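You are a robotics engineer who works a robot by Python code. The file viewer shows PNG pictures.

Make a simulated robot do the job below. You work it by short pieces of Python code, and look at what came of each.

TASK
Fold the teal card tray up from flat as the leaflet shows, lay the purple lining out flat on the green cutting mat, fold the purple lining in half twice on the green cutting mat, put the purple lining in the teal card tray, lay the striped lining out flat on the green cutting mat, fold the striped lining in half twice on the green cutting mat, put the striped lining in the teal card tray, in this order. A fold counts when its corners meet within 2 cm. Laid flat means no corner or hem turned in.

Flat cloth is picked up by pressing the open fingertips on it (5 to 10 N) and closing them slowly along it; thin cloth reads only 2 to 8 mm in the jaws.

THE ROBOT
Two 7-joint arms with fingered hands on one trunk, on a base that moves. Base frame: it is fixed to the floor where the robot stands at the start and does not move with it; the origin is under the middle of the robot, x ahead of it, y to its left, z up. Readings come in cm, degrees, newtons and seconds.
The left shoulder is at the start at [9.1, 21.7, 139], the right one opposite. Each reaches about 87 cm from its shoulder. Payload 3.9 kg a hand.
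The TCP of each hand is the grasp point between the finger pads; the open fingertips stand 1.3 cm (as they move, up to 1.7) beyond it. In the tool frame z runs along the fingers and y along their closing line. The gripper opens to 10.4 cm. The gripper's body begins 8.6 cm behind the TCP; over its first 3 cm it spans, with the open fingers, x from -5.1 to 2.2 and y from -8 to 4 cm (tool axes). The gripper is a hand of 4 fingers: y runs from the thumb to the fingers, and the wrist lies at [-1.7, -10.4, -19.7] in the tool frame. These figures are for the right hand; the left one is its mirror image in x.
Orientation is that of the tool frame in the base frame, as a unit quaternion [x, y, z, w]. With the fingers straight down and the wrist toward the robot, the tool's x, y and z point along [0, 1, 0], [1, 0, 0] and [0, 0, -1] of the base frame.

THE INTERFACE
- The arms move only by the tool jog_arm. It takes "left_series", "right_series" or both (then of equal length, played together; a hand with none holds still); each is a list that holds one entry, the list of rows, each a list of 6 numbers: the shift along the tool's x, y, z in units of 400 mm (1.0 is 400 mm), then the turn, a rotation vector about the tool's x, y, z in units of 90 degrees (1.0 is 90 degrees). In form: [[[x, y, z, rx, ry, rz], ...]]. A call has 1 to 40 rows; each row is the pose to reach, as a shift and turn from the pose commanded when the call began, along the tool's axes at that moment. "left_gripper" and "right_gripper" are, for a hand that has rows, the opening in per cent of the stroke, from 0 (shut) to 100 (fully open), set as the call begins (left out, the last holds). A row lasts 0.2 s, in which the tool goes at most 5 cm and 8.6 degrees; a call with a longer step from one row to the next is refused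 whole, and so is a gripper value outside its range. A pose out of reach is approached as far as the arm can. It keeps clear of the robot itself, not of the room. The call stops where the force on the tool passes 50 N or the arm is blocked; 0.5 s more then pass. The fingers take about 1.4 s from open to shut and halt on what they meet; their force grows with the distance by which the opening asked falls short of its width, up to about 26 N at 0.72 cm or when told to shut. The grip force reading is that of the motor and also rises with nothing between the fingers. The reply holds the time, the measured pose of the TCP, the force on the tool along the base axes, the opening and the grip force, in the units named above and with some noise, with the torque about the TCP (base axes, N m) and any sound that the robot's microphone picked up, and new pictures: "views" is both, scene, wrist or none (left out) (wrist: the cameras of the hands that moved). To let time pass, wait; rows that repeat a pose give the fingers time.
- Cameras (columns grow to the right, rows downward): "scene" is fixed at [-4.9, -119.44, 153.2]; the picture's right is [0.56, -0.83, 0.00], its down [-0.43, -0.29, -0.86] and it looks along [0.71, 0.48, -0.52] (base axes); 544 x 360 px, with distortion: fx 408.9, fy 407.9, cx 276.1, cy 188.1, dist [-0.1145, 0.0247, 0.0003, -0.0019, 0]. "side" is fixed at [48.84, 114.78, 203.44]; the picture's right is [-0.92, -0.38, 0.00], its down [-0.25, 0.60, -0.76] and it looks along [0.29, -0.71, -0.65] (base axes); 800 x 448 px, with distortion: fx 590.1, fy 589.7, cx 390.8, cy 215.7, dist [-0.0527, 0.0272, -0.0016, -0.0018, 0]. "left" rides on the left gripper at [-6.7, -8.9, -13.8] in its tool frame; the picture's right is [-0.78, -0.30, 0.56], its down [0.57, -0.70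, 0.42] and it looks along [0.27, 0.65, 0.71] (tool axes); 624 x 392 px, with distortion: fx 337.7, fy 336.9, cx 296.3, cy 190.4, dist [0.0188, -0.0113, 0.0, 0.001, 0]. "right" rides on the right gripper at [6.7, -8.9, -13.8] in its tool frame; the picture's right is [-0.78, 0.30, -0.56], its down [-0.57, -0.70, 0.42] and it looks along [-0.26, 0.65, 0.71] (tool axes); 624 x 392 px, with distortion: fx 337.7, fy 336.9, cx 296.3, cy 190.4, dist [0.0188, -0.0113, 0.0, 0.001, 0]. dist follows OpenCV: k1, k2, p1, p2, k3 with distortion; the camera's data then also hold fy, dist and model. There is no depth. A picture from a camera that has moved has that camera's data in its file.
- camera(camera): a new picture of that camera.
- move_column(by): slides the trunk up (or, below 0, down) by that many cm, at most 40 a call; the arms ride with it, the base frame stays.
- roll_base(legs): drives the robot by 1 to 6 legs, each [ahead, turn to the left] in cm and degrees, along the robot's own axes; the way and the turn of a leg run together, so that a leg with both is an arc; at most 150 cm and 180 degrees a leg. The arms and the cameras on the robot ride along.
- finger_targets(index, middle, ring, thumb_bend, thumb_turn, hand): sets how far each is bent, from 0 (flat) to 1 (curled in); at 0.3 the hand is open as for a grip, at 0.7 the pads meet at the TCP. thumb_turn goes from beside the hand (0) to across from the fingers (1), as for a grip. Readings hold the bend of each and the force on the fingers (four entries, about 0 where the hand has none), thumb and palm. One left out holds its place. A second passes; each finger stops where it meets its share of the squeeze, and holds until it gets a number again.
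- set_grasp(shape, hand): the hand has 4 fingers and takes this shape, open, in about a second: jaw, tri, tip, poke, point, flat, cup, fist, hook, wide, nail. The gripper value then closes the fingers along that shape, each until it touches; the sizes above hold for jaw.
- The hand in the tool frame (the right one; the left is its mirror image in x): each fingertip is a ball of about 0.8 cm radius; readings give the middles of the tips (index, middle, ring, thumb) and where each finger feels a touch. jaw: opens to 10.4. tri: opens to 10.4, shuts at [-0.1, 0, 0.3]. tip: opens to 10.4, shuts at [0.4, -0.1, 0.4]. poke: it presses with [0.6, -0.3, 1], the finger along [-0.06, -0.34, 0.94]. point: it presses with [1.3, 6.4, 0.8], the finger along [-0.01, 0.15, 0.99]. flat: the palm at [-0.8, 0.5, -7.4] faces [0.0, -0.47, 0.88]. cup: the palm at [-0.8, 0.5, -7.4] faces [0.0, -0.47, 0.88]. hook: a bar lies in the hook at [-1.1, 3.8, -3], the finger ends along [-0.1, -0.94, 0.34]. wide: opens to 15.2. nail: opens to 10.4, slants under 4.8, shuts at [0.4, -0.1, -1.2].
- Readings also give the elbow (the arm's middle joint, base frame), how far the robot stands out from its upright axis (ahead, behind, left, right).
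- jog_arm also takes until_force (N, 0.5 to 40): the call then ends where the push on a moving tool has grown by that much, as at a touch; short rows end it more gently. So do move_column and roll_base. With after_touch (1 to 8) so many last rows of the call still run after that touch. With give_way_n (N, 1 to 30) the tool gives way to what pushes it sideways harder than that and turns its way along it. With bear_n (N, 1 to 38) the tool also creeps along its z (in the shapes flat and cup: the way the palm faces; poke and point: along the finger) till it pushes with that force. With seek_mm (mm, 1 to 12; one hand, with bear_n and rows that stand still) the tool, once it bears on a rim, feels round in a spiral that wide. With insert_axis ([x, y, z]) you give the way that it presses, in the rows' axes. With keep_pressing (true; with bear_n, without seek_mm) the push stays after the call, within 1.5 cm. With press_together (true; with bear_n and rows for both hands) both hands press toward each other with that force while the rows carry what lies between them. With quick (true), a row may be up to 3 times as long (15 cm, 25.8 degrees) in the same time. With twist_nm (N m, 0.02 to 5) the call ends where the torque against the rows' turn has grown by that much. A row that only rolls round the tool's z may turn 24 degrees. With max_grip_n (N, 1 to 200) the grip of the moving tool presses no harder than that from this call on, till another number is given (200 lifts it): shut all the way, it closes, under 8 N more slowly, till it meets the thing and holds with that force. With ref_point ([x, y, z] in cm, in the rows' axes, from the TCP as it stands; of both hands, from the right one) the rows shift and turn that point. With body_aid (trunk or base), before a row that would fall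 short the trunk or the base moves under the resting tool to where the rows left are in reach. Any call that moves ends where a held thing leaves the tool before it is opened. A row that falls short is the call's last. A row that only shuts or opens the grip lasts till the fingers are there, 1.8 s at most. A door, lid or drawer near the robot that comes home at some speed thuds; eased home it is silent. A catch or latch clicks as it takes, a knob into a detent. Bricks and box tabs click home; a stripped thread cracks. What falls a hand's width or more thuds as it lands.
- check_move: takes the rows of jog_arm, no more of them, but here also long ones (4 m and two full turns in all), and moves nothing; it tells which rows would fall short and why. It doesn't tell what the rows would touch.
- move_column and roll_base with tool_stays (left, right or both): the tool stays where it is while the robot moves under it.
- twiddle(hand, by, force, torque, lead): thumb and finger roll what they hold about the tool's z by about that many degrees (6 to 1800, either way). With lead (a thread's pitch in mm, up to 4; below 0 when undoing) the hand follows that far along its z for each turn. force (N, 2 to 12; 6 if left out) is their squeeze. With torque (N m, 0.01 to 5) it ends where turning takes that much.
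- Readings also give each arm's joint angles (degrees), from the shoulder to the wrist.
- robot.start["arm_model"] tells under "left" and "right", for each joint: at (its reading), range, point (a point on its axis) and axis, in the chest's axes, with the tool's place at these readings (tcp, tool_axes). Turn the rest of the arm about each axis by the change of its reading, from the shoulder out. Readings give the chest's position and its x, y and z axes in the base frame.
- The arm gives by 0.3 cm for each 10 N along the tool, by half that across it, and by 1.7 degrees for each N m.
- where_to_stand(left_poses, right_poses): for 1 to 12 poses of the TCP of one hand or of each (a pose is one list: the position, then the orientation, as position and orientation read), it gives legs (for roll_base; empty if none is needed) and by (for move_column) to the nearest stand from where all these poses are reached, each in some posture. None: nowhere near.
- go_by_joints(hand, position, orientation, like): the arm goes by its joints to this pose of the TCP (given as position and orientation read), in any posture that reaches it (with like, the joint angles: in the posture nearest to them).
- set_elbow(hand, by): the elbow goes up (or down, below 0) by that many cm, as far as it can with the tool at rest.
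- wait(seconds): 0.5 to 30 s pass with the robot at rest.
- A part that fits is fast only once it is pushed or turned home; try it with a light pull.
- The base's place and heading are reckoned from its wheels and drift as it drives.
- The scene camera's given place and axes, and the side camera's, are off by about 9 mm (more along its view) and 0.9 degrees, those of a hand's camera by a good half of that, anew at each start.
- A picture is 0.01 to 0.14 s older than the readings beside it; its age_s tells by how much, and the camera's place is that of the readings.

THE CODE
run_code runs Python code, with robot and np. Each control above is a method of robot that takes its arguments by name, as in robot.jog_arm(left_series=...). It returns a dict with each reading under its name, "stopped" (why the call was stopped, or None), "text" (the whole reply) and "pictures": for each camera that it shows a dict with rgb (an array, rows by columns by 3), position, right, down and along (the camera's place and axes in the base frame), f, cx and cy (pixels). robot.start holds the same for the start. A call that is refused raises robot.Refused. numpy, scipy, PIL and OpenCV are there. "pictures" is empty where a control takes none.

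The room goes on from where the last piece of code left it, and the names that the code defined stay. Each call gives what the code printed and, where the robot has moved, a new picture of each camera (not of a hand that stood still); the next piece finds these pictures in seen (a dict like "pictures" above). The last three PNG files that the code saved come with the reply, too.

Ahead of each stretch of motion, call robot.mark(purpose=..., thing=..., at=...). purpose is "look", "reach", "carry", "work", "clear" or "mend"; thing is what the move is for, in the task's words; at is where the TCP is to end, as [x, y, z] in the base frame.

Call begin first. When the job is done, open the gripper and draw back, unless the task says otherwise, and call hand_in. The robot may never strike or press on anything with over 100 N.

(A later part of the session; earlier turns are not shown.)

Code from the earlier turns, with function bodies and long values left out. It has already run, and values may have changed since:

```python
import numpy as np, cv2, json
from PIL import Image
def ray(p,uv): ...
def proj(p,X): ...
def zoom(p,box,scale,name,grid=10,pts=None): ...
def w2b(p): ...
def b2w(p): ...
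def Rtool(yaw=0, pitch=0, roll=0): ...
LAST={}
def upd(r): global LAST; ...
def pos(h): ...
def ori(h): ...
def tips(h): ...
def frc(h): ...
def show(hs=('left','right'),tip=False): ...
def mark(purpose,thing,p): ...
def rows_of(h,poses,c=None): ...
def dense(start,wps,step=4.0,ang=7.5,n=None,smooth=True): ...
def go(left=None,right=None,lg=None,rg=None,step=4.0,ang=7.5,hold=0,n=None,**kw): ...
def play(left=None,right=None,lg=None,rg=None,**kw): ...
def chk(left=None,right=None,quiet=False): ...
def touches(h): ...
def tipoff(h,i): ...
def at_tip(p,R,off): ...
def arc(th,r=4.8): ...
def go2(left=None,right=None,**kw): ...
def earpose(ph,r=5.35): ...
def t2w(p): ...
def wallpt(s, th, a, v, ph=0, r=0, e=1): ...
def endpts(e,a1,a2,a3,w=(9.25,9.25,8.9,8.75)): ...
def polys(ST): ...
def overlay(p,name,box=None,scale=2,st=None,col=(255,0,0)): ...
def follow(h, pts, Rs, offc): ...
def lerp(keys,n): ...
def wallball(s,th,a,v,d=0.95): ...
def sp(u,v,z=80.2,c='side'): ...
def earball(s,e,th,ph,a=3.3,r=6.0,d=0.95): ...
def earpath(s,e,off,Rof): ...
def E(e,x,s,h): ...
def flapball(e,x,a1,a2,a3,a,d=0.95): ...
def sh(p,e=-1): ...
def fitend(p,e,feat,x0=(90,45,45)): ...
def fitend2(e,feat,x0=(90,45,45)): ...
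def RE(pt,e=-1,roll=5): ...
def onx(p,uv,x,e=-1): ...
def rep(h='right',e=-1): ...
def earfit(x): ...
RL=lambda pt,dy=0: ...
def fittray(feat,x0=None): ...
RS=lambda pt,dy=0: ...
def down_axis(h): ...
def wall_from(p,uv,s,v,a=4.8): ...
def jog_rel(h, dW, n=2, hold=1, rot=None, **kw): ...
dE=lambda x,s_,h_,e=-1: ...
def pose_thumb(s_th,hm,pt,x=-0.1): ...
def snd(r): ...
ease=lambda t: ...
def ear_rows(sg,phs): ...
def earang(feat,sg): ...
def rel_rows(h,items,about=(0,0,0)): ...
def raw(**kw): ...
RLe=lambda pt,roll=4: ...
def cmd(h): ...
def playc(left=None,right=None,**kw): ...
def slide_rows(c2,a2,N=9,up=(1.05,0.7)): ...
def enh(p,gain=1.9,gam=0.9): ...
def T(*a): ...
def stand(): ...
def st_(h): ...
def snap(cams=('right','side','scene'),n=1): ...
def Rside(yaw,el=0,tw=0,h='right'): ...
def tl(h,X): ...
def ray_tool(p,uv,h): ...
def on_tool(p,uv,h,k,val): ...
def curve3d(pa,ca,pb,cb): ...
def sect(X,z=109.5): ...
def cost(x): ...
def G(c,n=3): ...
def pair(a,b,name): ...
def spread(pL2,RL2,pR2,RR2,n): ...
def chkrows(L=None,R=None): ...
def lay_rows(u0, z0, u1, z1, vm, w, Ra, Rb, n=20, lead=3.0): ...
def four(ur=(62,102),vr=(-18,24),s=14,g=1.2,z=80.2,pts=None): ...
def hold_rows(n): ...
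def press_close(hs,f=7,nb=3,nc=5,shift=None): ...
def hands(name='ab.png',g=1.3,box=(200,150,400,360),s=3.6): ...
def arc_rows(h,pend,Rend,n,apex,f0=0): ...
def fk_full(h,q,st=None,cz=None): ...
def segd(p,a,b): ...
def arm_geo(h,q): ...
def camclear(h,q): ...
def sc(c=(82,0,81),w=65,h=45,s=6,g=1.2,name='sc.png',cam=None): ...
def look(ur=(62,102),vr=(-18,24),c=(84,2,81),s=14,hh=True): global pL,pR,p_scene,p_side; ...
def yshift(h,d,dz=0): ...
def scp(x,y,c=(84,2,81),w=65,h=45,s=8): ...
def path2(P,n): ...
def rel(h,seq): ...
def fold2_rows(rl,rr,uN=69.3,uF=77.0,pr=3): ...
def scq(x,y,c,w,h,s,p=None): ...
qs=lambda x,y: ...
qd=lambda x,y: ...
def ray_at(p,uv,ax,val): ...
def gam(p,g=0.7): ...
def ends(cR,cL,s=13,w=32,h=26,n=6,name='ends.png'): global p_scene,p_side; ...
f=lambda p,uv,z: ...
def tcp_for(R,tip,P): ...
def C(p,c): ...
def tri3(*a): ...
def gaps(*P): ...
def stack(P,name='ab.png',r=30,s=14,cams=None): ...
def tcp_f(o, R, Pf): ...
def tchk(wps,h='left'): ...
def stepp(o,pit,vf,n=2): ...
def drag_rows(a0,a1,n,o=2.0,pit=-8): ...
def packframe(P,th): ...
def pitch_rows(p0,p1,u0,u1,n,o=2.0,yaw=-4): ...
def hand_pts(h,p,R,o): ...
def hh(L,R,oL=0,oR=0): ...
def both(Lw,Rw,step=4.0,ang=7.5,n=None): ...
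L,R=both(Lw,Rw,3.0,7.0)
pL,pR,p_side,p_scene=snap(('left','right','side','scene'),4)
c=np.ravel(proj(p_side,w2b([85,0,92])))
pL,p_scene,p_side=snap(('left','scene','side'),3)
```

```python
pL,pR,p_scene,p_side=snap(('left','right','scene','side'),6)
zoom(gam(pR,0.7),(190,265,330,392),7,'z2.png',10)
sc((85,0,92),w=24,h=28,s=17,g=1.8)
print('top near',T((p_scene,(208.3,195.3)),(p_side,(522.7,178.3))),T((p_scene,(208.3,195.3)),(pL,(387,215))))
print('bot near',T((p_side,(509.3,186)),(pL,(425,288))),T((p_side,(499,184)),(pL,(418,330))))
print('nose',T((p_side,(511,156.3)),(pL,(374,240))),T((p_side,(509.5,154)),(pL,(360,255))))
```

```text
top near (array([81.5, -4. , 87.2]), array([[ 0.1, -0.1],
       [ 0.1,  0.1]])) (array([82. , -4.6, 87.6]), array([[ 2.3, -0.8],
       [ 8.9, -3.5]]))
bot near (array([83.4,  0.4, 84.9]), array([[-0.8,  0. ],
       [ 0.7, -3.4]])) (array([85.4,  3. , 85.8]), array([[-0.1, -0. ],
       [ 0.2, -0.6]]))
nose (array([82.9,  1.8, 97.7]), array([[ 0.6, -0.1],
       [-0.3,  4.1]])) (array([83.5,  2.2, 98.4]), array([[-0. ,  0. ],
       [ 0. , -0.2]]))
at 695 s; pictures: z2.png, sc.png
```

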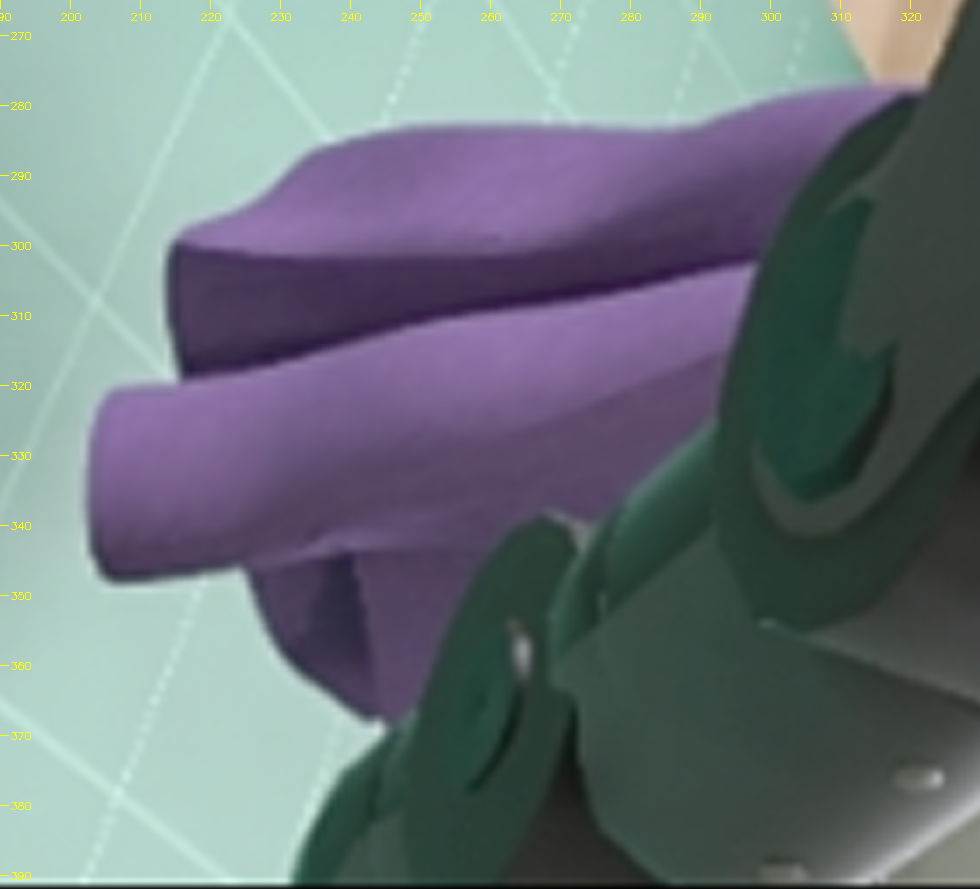

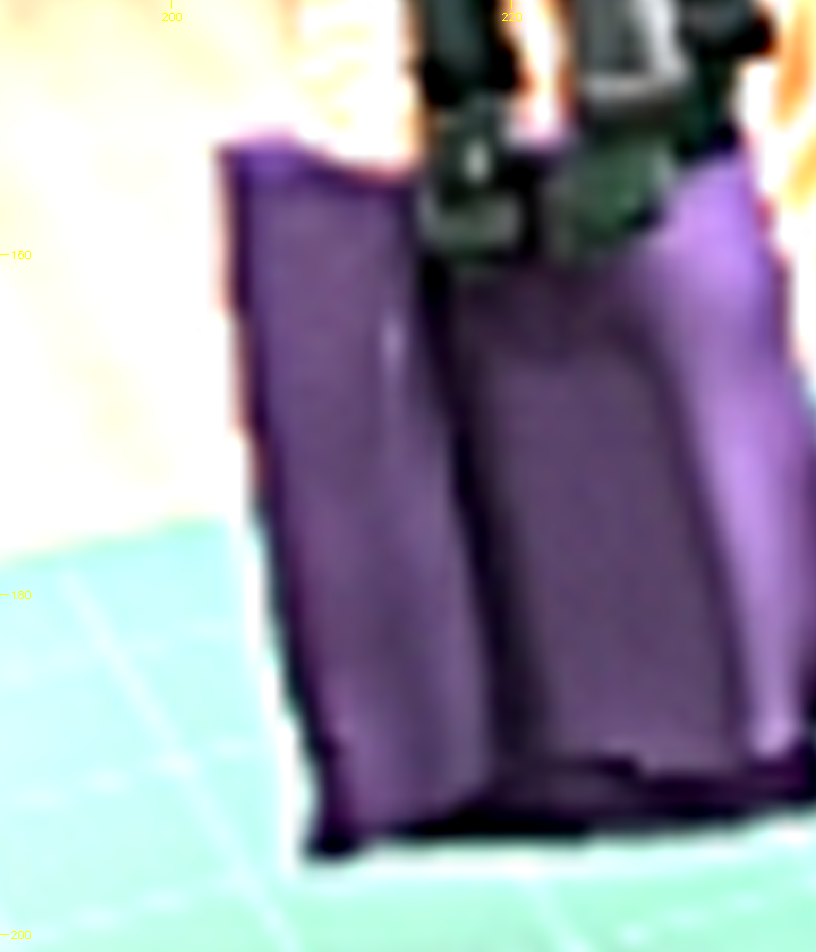

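```python
SHP={'left':'jaw','right':'tip'}
def hand_pts(h,p,R,o):
    y=o/2+0.8;S=[]
    def cap(a,b,r0,r1,n=6):
        for t in np.linspace(0,1,n): S.append((*(np.array(a,float)*(1-t)+np.array(b,float)*t),r0*(1-t)+r1*t))
    w=o/10.4
    for k,(x0,x1) in enumerate(((0.7+0.5*w,1.2),(-1.1,-1.3),(-3-0.5*w,-3.8))):
        if k and SHP[h]=='tip':
            mid=((x0+x1)/2,2.6,-4.3);cap((x0,-0.5,-4.3),mid,0.9,1.3,4);cap(mid,(x1,2.8,-8.6),1.3,1.3,4)
        else:
            mid=((x0+x1)/2,max(y+1.2,3.2),-4);cap((x0,y,0.3),mid,0.9,1.2,4);cap(mid,(x1,2.8,-8.6),1.2,1.3,4)
    cap((0,-y,0.2),(0.3,-min(y+2.2,5.8),-4),1.0,1.4,4);cap((0.3,-min(y+2.2,5.8),-4),(0.3,-5,-9),1.4,2.0,4)
    cap((-1.4,-1.5,-11),(-1.7,-10.4,-19.7),3.8,5.0,6)
    S.append((6.7,-8.9,-13.8,3.0));S.append((6.9,-10.2,-15.2,3.0))
    S=np.array(S)
    if h=='left': S[:,0]*=-1
    return np.array(p)+R.apply(S[:,:3]),S[:,3]
PP=np.array([84.05,0.7,96.7]);tp=np.array([0.4,-0.1,0.4])
for yaw in (60,70,80):
  for pit in (-10,-20):
    for ro in (-40,-50,-60):
        R_=Rtool(yaw,pit,ro);t=tcp_for(R_,tp,PP)
        w=t+R_.apply([-1.7,-10.4,-19.7])
        print(yaw,pit,ro,hh([cmd('left')],[(t,R_)],0,5),hh([cmd('left')],[(t,R_)],0,0),np.round(w,0),np.round(R_.apply([0,1,0]),2),chk(None,[(t,R_)],True))
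print(LAST['right_elbow'],b2w(LAST['right_elbow']),b2w(LAST['left_elbow']))
```

```text
60 -10 -40 [(-1.4, 27, 19)] [(-1.3, 27, 19)] [ 71.   0. 115.] [ 0.49  0.85 -0.17] True
60 -10 -50 [(-0.4, 29, 19)] [(-0.3, 27, 19)] [ 68.   1. 113.] [ 0.49  0.85 -0.17] True
60 -10 -60 [(0.6, 29, 19)] [(0.7, 27, 19)] [ 66.   2. 110.] [ 0.49  0.85 -0.17] True
60 -20 -40 [(-1.4, 38, 33)] [(-1.4, 38, 33)] [ 72.   3. 116.] [ 0.47  0.81 -0.34] True
60 -20 -50 [(-0.2, 27, 18)] [(-0.1, 27, 18)] [ 70.   4. 114.] [ 0.47  0.81 -0.34] True
60 -20 -60 [(0.8, 27, 18)] [(0.8, 0, 24)] [ 67.   4. 111.] [ 0.47  0.81 -0.34] True
70 -10 -40 [(-0.8, 27, 19)] [(-0.7, 27, 19)] [ 71.  -2. 115.] [ 0.34  0.93 -0.17] True
70 -10 -50 [(0.1, 29, 19)] [(0.3, 29, 19)] [ 68.  -2. 113.] [ 0.34  0.93 -0.17] True
70 -10 -60 [(1.2, 29, 19)] [(0.8, 0, 24)] [ 66.  -1. 110.] [ 0.34  0.93 -0.17] True
70 -20 -40 [(-0.6, 27, 18)] [(-0.5, 27, 18)] [ 72.   1. 116.] [ 0.32  0.88 -0.34] True
70 -20 -50 [(0.4, 27, 18)] [(0.5, 27, 18)] [ 69.   1. 114.] [ 0.32  0.88 -0.34] True
70 -20 -60 [(1.3, 1, 24)] [(0.8, 0, 24)] [ 67.   1. 111.] [ 0.32  0.88 -0.34] True
80 -10 -40 [(-0.3, 29, 19)] [(-0.1, 29, 19)] [ 72.  -4. 115.] [ 0.17  0.97 -0.17] True
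80 -10 -50 [(0.7, 29, 19)] [(0.6, 0, 24)] [ 69.  -4. 113.] [ 0.17  0.97 -0.17] True
80 -10 -60 [(1.2, 1, 24)] [(0.7, 0, 24)] [ 67.  -4. 110.] [ 0.17  0.97 -0.17] True
80 -20 -40 [(-0.0, 27, 18)] [(0.1, 27, 18)] [ 72.  -1. 116.] [ 0.16  0.93 -0.34] True
80 -20 -50 [(0.8, 1, 24)] [(0.6, 0, 24)] [ 69.  -1. 114.] [ 0.16  0.93 -0.34] True
80 -20 -60 [(0.9, 1, 24)] [(0.7, 0, 24)] [ 67.  -2. 111.] [ 0.16  0.93 -0.34] True
[19.53, -54.95, 128.28] [ 44.45442225 -37.74556586 128.28      ] [ 72.24816832  36.37887126 134.95      ]
at 703 s; pictures: scene, side
```

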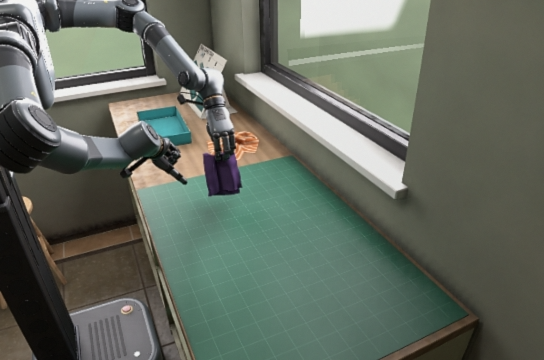

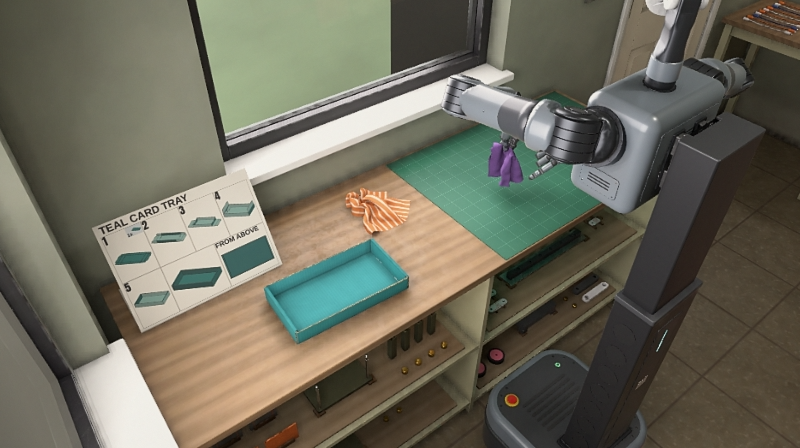

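```python
Rg=Rtool(72,-18,-55);tg=tcp_for(Rg,tp,PP);zt=Rg.apply([0,0,1]);print(tg,zt)
pre=tg-zt*3.2
R=dense(cmd('right'),[(tg-zt*6.0,Rg),(pre,Rg)],2.5,7.0)
print(hh([cmd('left')]*len(R),R,0,5))
play(None,R,rg=46);st_('right');print(np.round(tips('right'),2))
pL,pR,p_scene,p_side=snap(('left','right','scene','side'),3)
zoom(gam(pL,0.85),(270,130,500,345),4.5,'z.png',10,pts=proj(pL,w2b(np.vstack([PP,tips('right')[[0,3]]]))))
zoom(gam(pR,0.7),(150,150,400,392),4,'z2.png',10,pts=proj(pR,w2b(np.vstack([PP,tips('right')[[0,3]]]))))
```

```text
[84.03916424  0.98453072 97.1989237 ] [ 0.72428821 -0.42170179 -0.54550361]
[(6.9, 38, 23), (5.1, 38, 23), (3.5, 38, 23), (2.3, 38, 23), (1.7, 38, 23), (2.0, 38, 32)]
  > stops so far: 2, the hardest at 80 N
right 707.0 None p [81.81  2.52 99.05] F [ 0.  -1.  -0.3] open 4.63 grip 0.0 ff [0.0, 0.0, 0.1, 0.0, 0.0, 0.1] bend [0.52, 0.93, 0.95, 0.52, 1.0]
[[ 82.36   5.01  97.11]
 [ 79.05   4.28 102.42]
 [ 79.54   4.39 104.52]
 [ 81.05  -0.65  99.92]]
at 708 s; pictures: scene, right, side, z.png, z2.png
```

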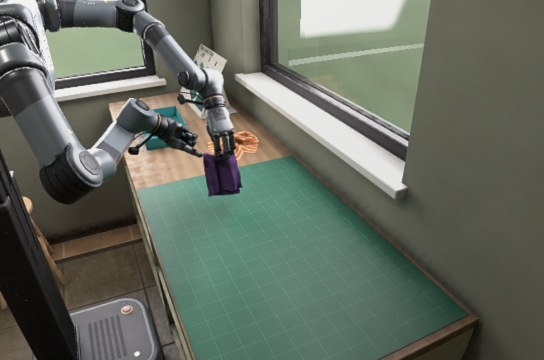

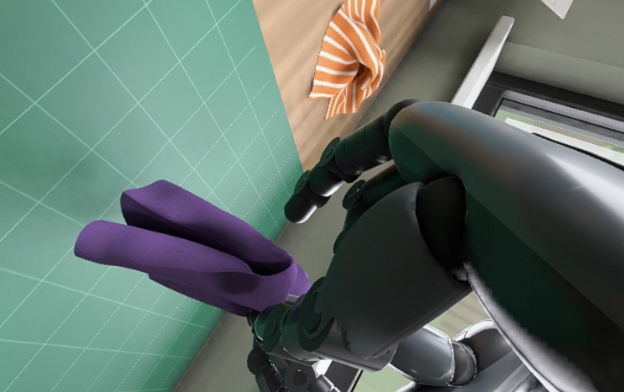

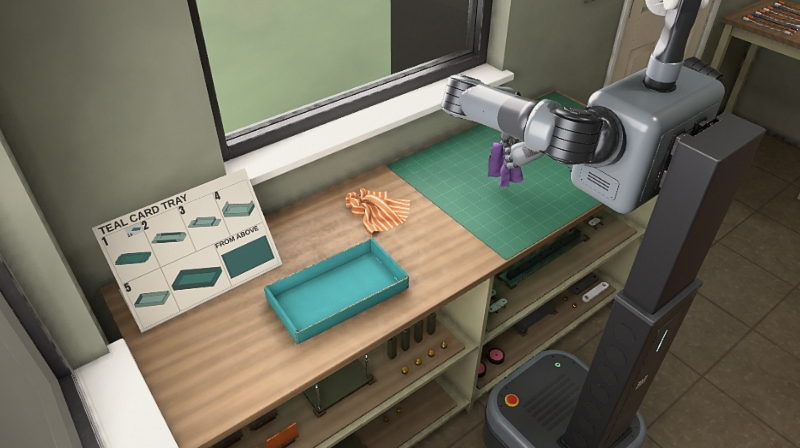

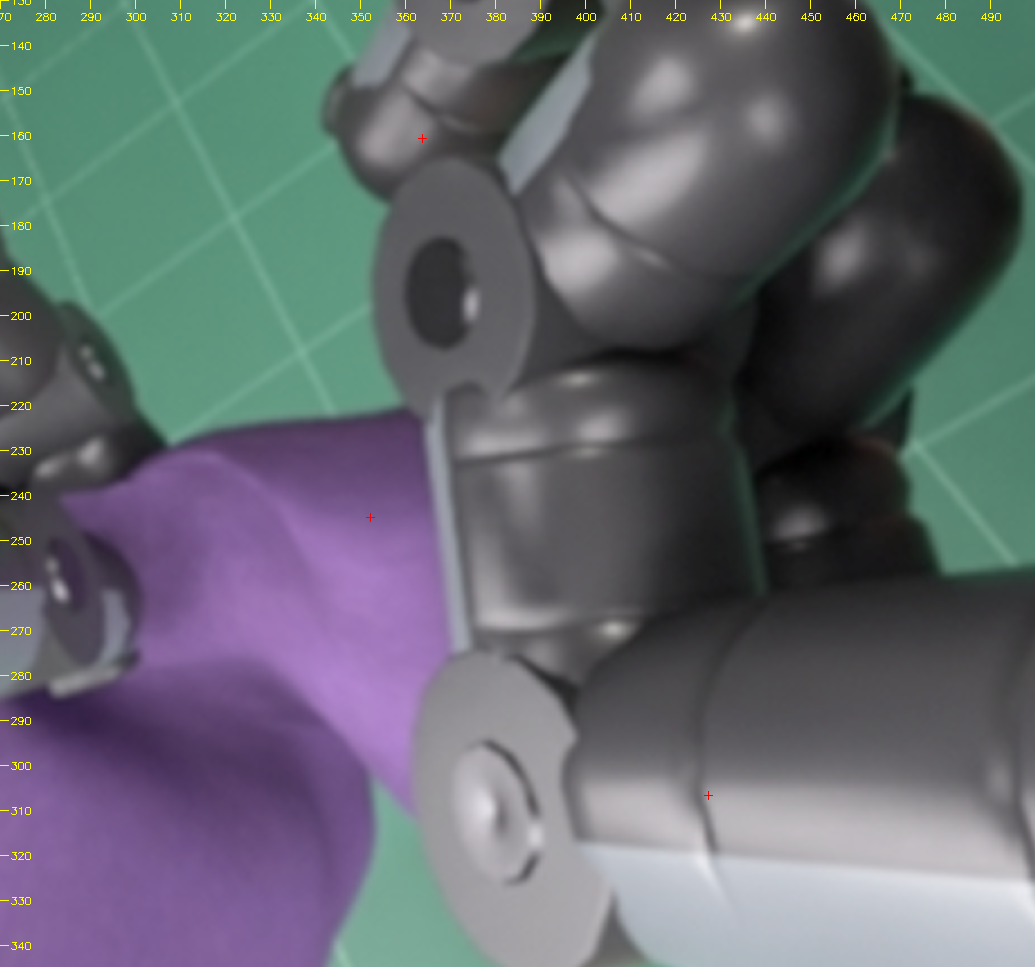

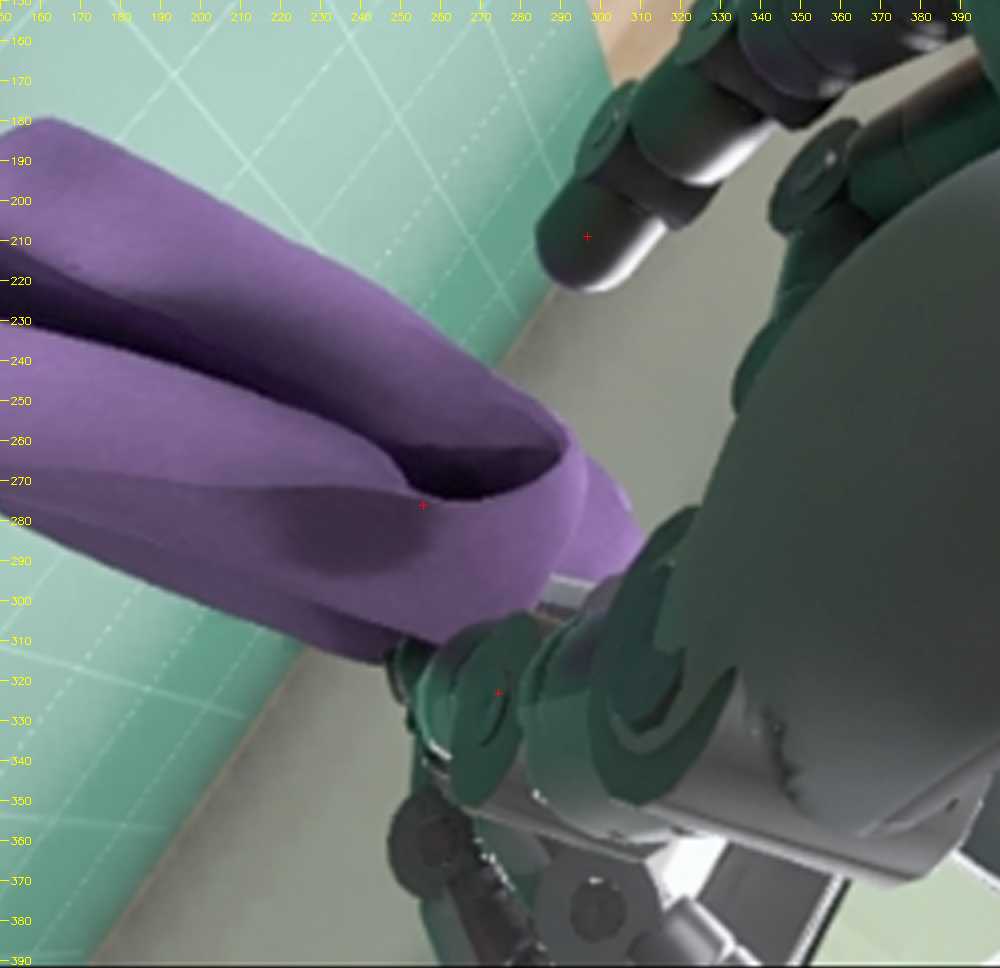

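```python
def ray_plane(p,uv,n,d):
    o=b2w(np.array(p['position'])).ravel();r=b2w(np.array(p['position'])+ray(p,uv).ravel()).ravel()-o
    n=np.array(n,float);return o+r*(d-o@n)/(r@n)
print(T((pR,(291,261)),(p_scene,(203,154))))
tn=np.array([0.87,-0.5,0]);nn=np.array([0.5,0.87,0])
for nm,uv in (('apex',(291,261)),('top1',(283,270)),('top2',(268,275)),('top3',(252,273)),('top4',(225,272)),('bot1',(280,252)),('bot2',(262,243)),('bot3',(240,232)),('in_bot',(255,262))):
    P=ray_plane(pR,uv,tn,71.1);print(nm,np.round(P,2),'n',round(P@nn,2))
print('PP n',PP@nn,'t',PP@tn);print(b2w(np.array(pR['position'])))
```

```text
(array([82.9,  2.3, 98.2]), array([[-3.5, -0.7],
       [ 0. , -0.7]]))
apex [83.11  2.42 98.29] n 43.66
top1 [82.72  1.73 98.32] n 42.86
top2 [82.33  1.05 97.91] n 42.07
top3 [82.11  0.66 97.18] n 41.63
top4 [ 8.168e+01 -8.000e-02  9.606e+01] n 40.77
bot1 [83.18  2.53 97.43] n 43.79
bot2 [83.11  2.41 96.22] n 43.65
bot3 [83.03  2.27 94.67] n 43.48
in_bot [82.44  1.25 96.82] n 42.3
PP n 42.634 t 72.7735
[ 6.49071937e+01 -1.12643584e-02  1.04132730e+02]
at 708 s; pictures: none, as the robot has not moved
```

```python
PP=tn*72.7+nn*42.75+np.array([0,0,97.0]);PP[:2]/=np.linalg.norm(tn[:2])**2;print(PP)
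for yaw in (62,72,82):
  for pit in (-30,-38):
    for ro in (-55,-65,-75,-85):
        R_=Rtool(yaw,pit,ro);t=tcp_for(R_,tp,PP)
        w=t+R_.apply([-1.7,-10.4,-19.7])
        print(yaw,pit,ro,hh([cmd('left')],[(t,R_)],0,4.6),hh([cmd('left')],[(t,R_)],0,0),np.round(w,0),np.round(R_.apply([0,1,0]),2),chk(None,[(t,R_)],True))
```

```text
[84.04409574  0.83672659 97.        ]
62 -30 -55 [(-0.1, 38, 34)] [(-0.1, 38, 34)] [ 69.   6. 114.] [ 0.41  0.76 -0.5 ] True
62 -30 -65 [(1.4, 1, 24)] [(0.9, 0, 24)] [ 67.   6. 111.] [ 0.41  0.76 -0.5 ] True
62 -30 -75 [(1.4, 1, 24)] [(1.0, 0, 24)] [ 65.   5. 108.] [ 0.41  0.76 -0.5 ] True
62 -30 -85 [(1.5, 1, 24)] [(1.1, 0, 24)] [ 63.   4. 105.] [ 0.41  0.76 -0.5 ] True
62 -38 -55 [(-0.9, 38, 34)] [(-0.9, 38, 34)] [ 71.   8. 114.] [ 0.37  0.7  -0.62] True
62 -38 -65 [(1.3, 1, 24)] [(0.9, 0, 24)] [ 68.   7. 112.] [ 0.37  0.7  -0.62] True
62 -38 -75 [(1.3, 1, 24)] [(1.0, 0, 24)] [ 66.   6. 109.] [ 0.37  0.7  -0.62] True
62 -38 -85 [(1.4, 1, 24)] [(1.1, 0, 24)] [ 64.   5. 106.] [ 0.37  0.7  -0.62] True
72 -30 -55 [(0.9, 1, 24)] [(0.8, 0, 24)] [ 69.   3. 114.] [ 0.27  0.82 -0.5 ] True
72 -30 -65 [(1.0, 1, 24)] [(0.8, 0, 24)] [ 66.   3. 111.] [ 0.27  0.82 -0.5 ] True
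72 -30 -75 [(1.0, 1, 24)] [(0.9, 0, 24)] [ 64.   2. 108.] [ 0.27  0.82 -0.5 ] True
72 -30 -85 [(1.1, 1, 24)] [(1.0, 0, 24)] [ 63.   0. 105.] [ 0.27  0.82 -0.5 ] True
72 -38 -55 [(0.4, 38, 34)] [(0.4, 38, 34)] [ 70.   6. 114.] [ 0.24  0.75 -0.62] True
72 -38 -65 [(0.9, 1, 24)] [(0.9, 0, 24)] [ 67.   5. 112.] [ 0.24  0.75 -0.62] True
72 -38 -75 [(1.0, 1, 24)] [(0.9, 0, 24)] [ 65.   3. 109.] [ 0.24  0.75 -0.62] True
72 -38 -85 [(1.1, 1, 24)] [(1.0, 0, 24)] [ 63.   1. 106.] [ 0.24  0.75 -0.62] True
82 -30 -55 [(0.5, 1, 24)] [(0.7, 0, 24)] [ 69.   1. 114.] [ 0.12  0.86 -0.5 ] True
82 -30 -65 [(0.6, 1, 24)] [(0.8, 0, 24)] [ 66.  -0. 111.] [ 0.12  0.86 -0.5 ] True
82 -30 -75 [(0.6, 1, 24)] [(0.8, 0, 24)] [ 65.  -2. 108.] [ 0.12  0.86 -0.5 ] True
82 -30 -85 [(0.7, 1, 24)] [(0.9, 0, 24)] [ 63.  -3. 105.] [ 0.12  0.86 -0.5 ] True
82 -38 -55 [(0.5, 1, 24)] [(0.7, 0, 24)] [ 69.   3. 114.] [ 0.11  0.78 -0.62] True
82 -38 -65 [(0.5, 1, 24)] [(0.8, 0, 24)] [ 67.   2. 112.] [ 0.11  0.78 -0.62] True
82 -38 -75 [(0.6, 1, 24)] [(0.9, 0, 24)] [ 65.  -0. 109.] [ 0.11  0.78 -0.62] True
82 -38 -85 [(0.7, 1, 24)] [(0.9, 0, 24)] [ 64.  -2. 106.] [ 0.11  0.78 -0.62] True
at 708 s; pictures: scene, side
```

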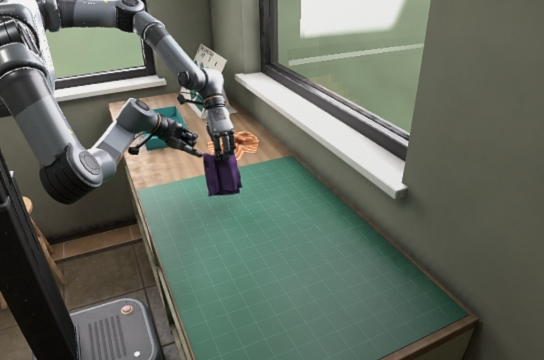

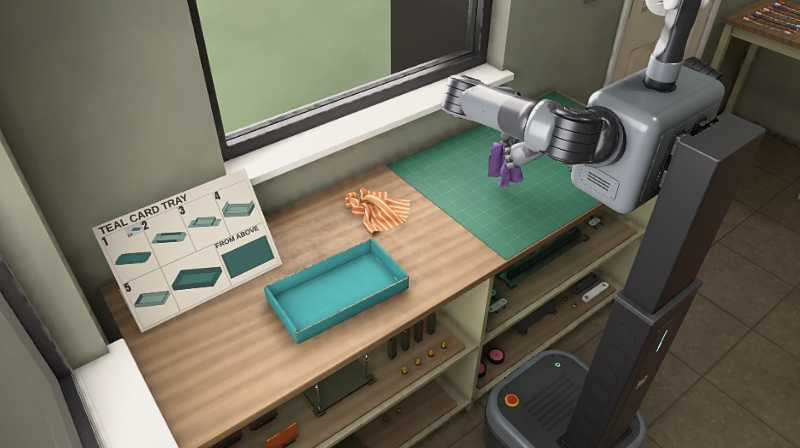

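```python
Rg=Rtool(65,-36,-66);tg=tcp_for(Rg,tp,PP);zt=Rg.apply([0,0,1]);print(tg,zt)
R=dense(cmd('right'),[(tg-zt*3.0,Rg),(tg,Rg)],1.0,7.0)
print(hh([cmd('left')]*len(R),R,0,4.6))
play(None,R,until_force=5);st_('right');st_('left');print(np.round(tips('right'),2))
pL,pR,p_scene,p_side=snap(('left','right','scene','side'),3)
zoom(gam(pR,0.7),(150,150,400,392),4,'z2.png',10,pts=proj(pR,w2b(np.vstack([PP,tips('right')[[0,3]]]))))
sc((84,0,97),w=24,h=24,s=17,g=1.5)
```

```text
[84.02574423  1.27705638 97.36847374] [ 0.72691641 -0.60275544 -0.32905686]
[(2.0, 38, 32), (2.6, 38, 32), (3.2, 38, 33), (2.9, 38, 33), (2.0, 1, 24), (1.2, 1, 24)]
  > stops so far: 2, the hardest at 80 N
right 710.2 None p [83.85  0.93 97.16] F [-0.1 -0.4 -0.2] open 4.66 grip 0.0 ff [0.1, 0.0, 0.0, 0.1, 0.0, 0.0] bend [0.52, 0.93, 0.95, 0.52, 1.0]
left 710.2 None p [8.705e+01 2.000e-02 9.801e+01] F [-0.1 -0.5  0.6] open 0.01 grip 25.7 ff [0.0, 0.0, 0.0, 0.0, 0.0, 0.0] bend [0.66, 0.64, 0.71, 0.7, 1.0]
[[ 84.58   2.61  94.53]
 [ 81.02   3.78  99.59]
 [ 81.42   4.58 101.56]
 [ 82.95  -1.75  99.01]]
at 710 s; pictures: scene, right, side, z2.png, sc.png
```

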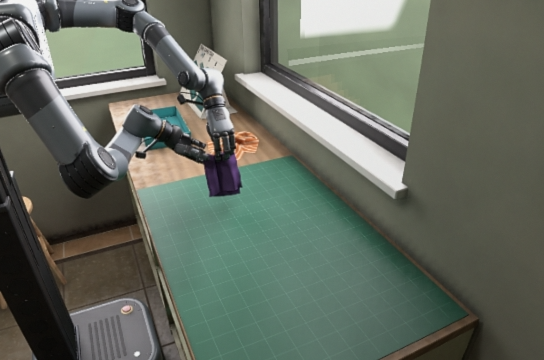

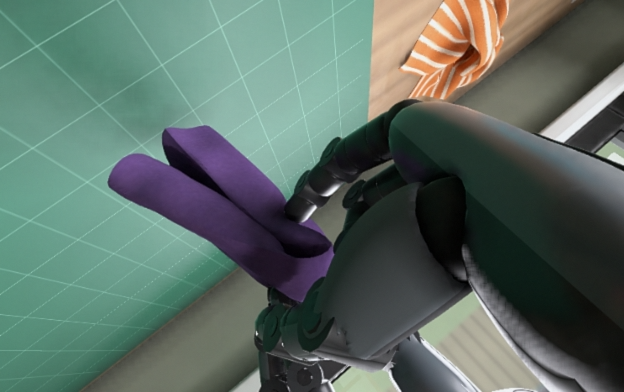

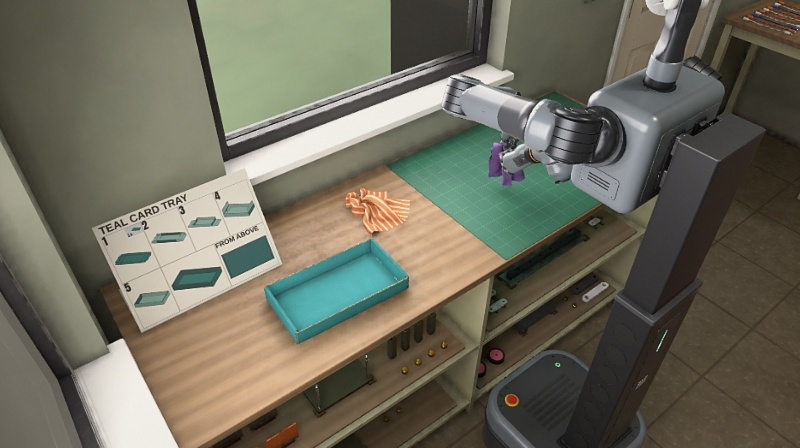

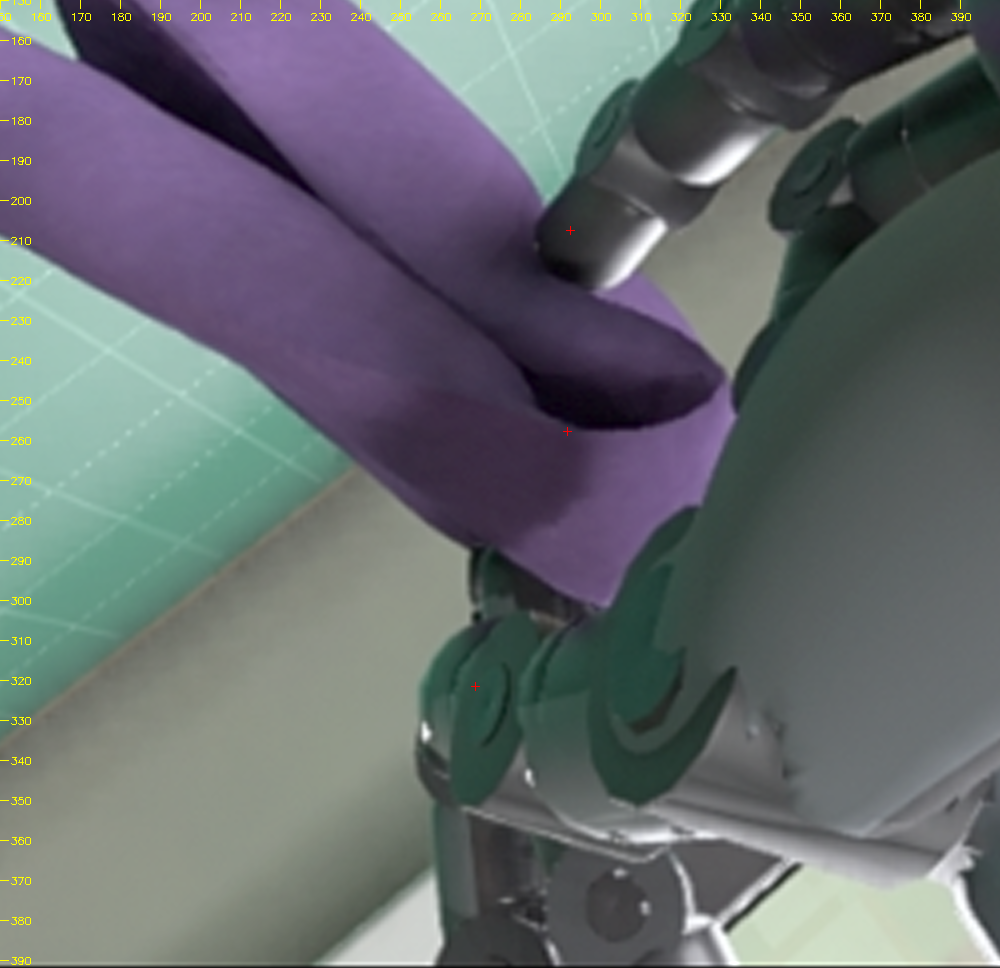

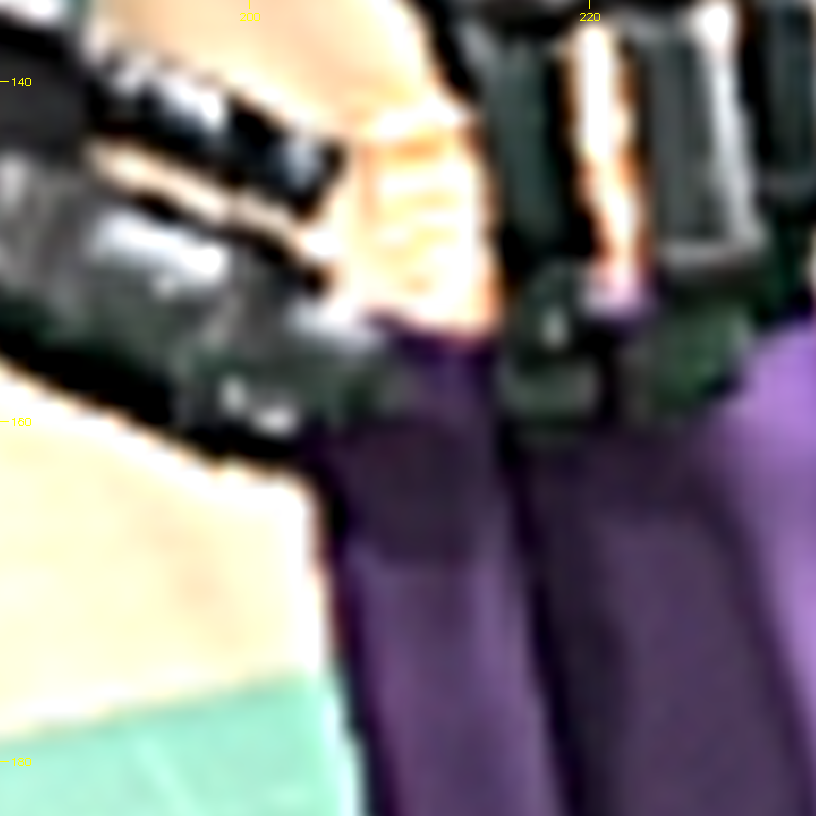

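```python
mark('work','purple lining',tg)
raw(right_series=hold_rows(3),right_gripper=0.,max_grip_n=7);st_('right');st_('left');print(np.round(tips('right'),2))
pL,pR,p_scene,p_side=snap(('left','right','scene','side'),3)
zoom(gam(pR,0.7),(80,100,400,392),3.2,'z2.png',10)
sc((84,0,92),w=26,h=32,s=14,g=1.5)
```

```text
> stops so far: 2, the hardest at 80 N
right 712.4 None p [83.81  0.95 97.17] F [-0.1  0.1  0.2] open 0.0 grip 7.0 ff [0.0, 0.1, 0.0, 0.1, 0.1, 0.0] bend [0.7, 0.93, 0.96, 0.7, 1.0]
left 712.4 None p [8.708e+01 3.000e-02 9.800e+01] F [ 0.2 -0.2  0. ] open 0.01 grip 26.3 ff [0.0, 0.0, 0.0, 0.0, 0.1, 0.0] bend [0.67, 0.64, 0.71, 0.7, 1.0]
[[ 8.3710e+01  7.6000e-01  9.6360e+01]
 [ 8.1010e+01  3.8500e+00  9.9680e+01]
 [ 8.1230e+01  4.6200e+00  1.0163e+02]
 [ 8.3770e+01 -1.0000e-01  9.7790e+01]]
at 713 s; pictures: scene, right, side, z2.png, sc.png
```

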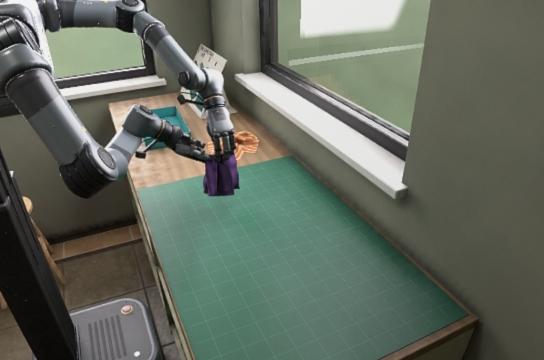

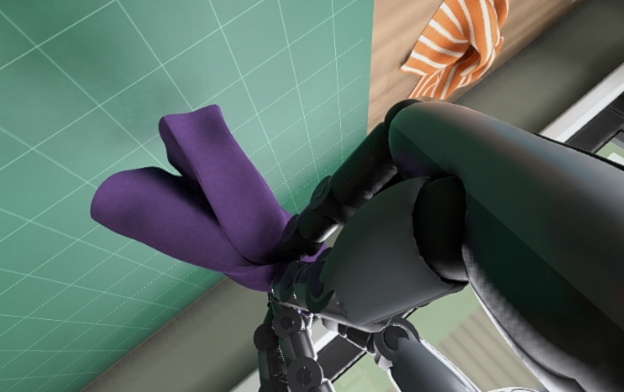

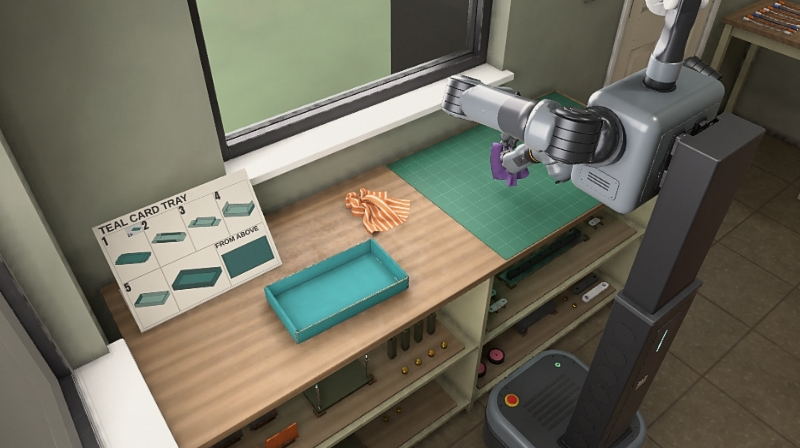

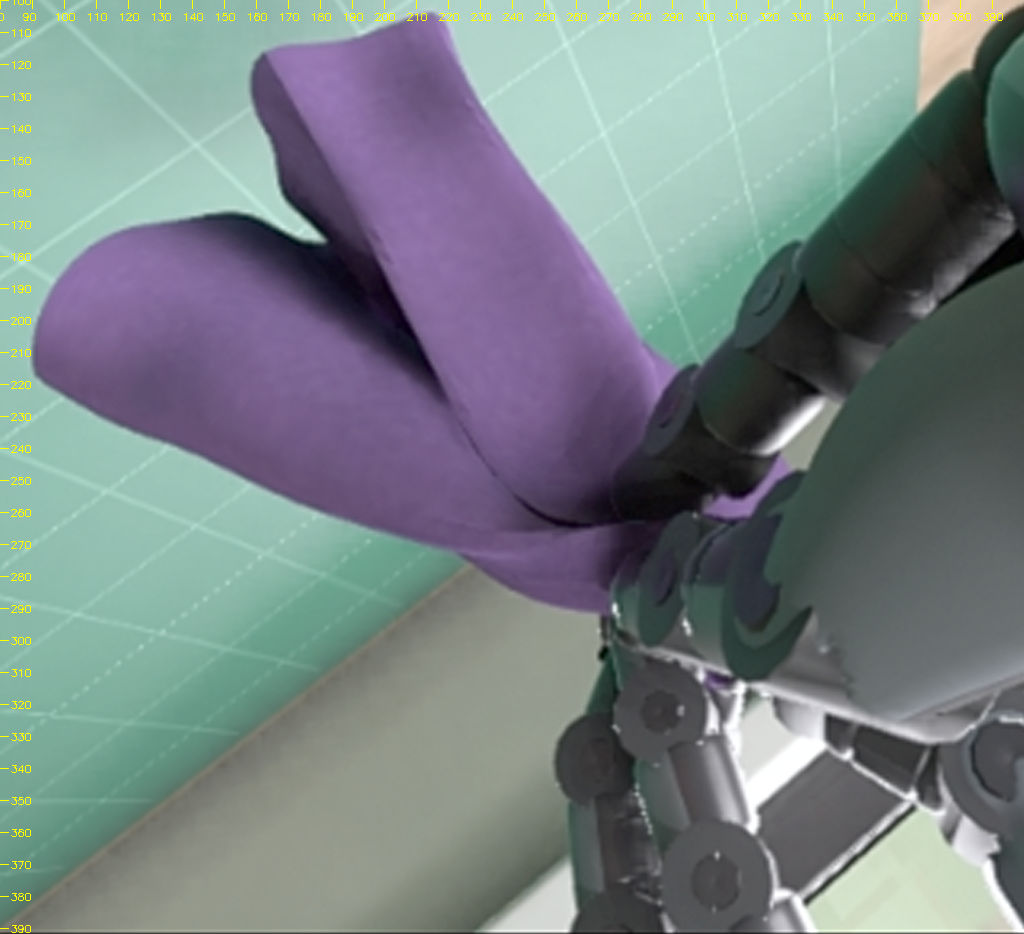

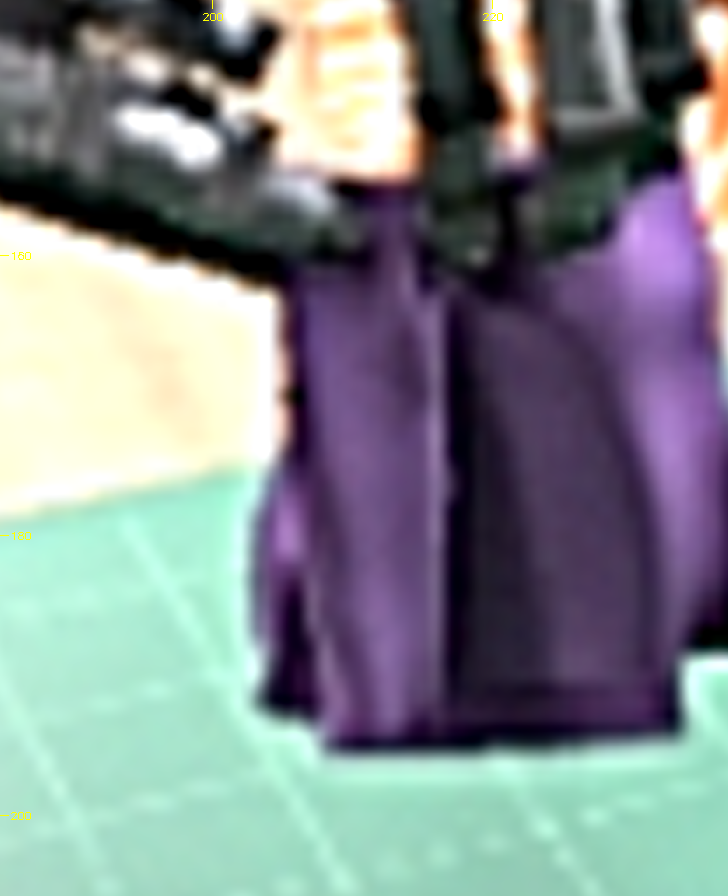

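```python
Rg2=Rtool(88,-10,-46);t2=tcp_for(Rg2,tp,(82.4,-0.4,97.3))
R=dense(cmd('right'),[(t2,Rg2)],1.0,6.0)
print(hh([cmd('left')]*len(R),R,0,0))
play(None,R,until_force=3);st_('right');st_('left');print(np.round(tips('right'),2))
pL,pR,p_scene,p_side=snap(('left','right','scene','side'),3)
Image.fromarray(np.vstack([gam(pL)['rgb'],gam(pR)['rgb']])).save('lr.png')
sc((84,0,92),w=26,h=32,s=14,g=1.5)
c=np.ravel(proj(p_side,w2b([85,0,92])));zoom(gam(p_side,0.7),(c[0]-30,c[1]-30,c[0]+30,c[1]+30),14,'z3.png',10)
```

```text
[(1.1, 0, 24), (1.2, 0, 24), (1.4, 0, 24), (1.6, 0, 24), (1.8, 0, 24), (2.0, 0, 24)]
  > stops so far: 2, the hardest at 80 N
  > stopped in row 6 (right hand): the force on the tool changed by as much as was asked; the commanded pose now lies on the row's line, as far along as the tool got
right 714.9 stopped in row 6 (right hand): the force on the tool changed by as much as was asked; the commanded pose now lies on the row's line, as far along as the tool got p [83.    0.44 97.7 ] F [ 1.5  0.5 -0.3] open 0.0 grip 7.4 ff [0.0, 0.1, 0.0, 0.0, 0.1, 0.0] bend [0.7, 1.0, 1.0, 0.7, 1.0]
left 714.9 stopped in row 6 (right hand): the force on the tool changed by as much as was asked; the commanded pose now lies on the row's line, as far along as the tool got p [ 8.699e+01 -4.000e-02  9.803e+01] F [-0.8  1.2  0.3] open 0.01 grip 25.8 ff [0.0, 0.0, 0.1, 0.1, 0.2, 0.0] bend [0.67, 0.64, 0.71, 0.7, 1.0]
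[[ 82.89   0.36  96.93]
 [ 79.41   2.35 102.02]
 [ 80.21   2.59 103.8 ]
 [ 83.32  -0.75  98.08]]
at 716 s; pictures: scene, right, side, lr.png, sc.png, z3.png
```

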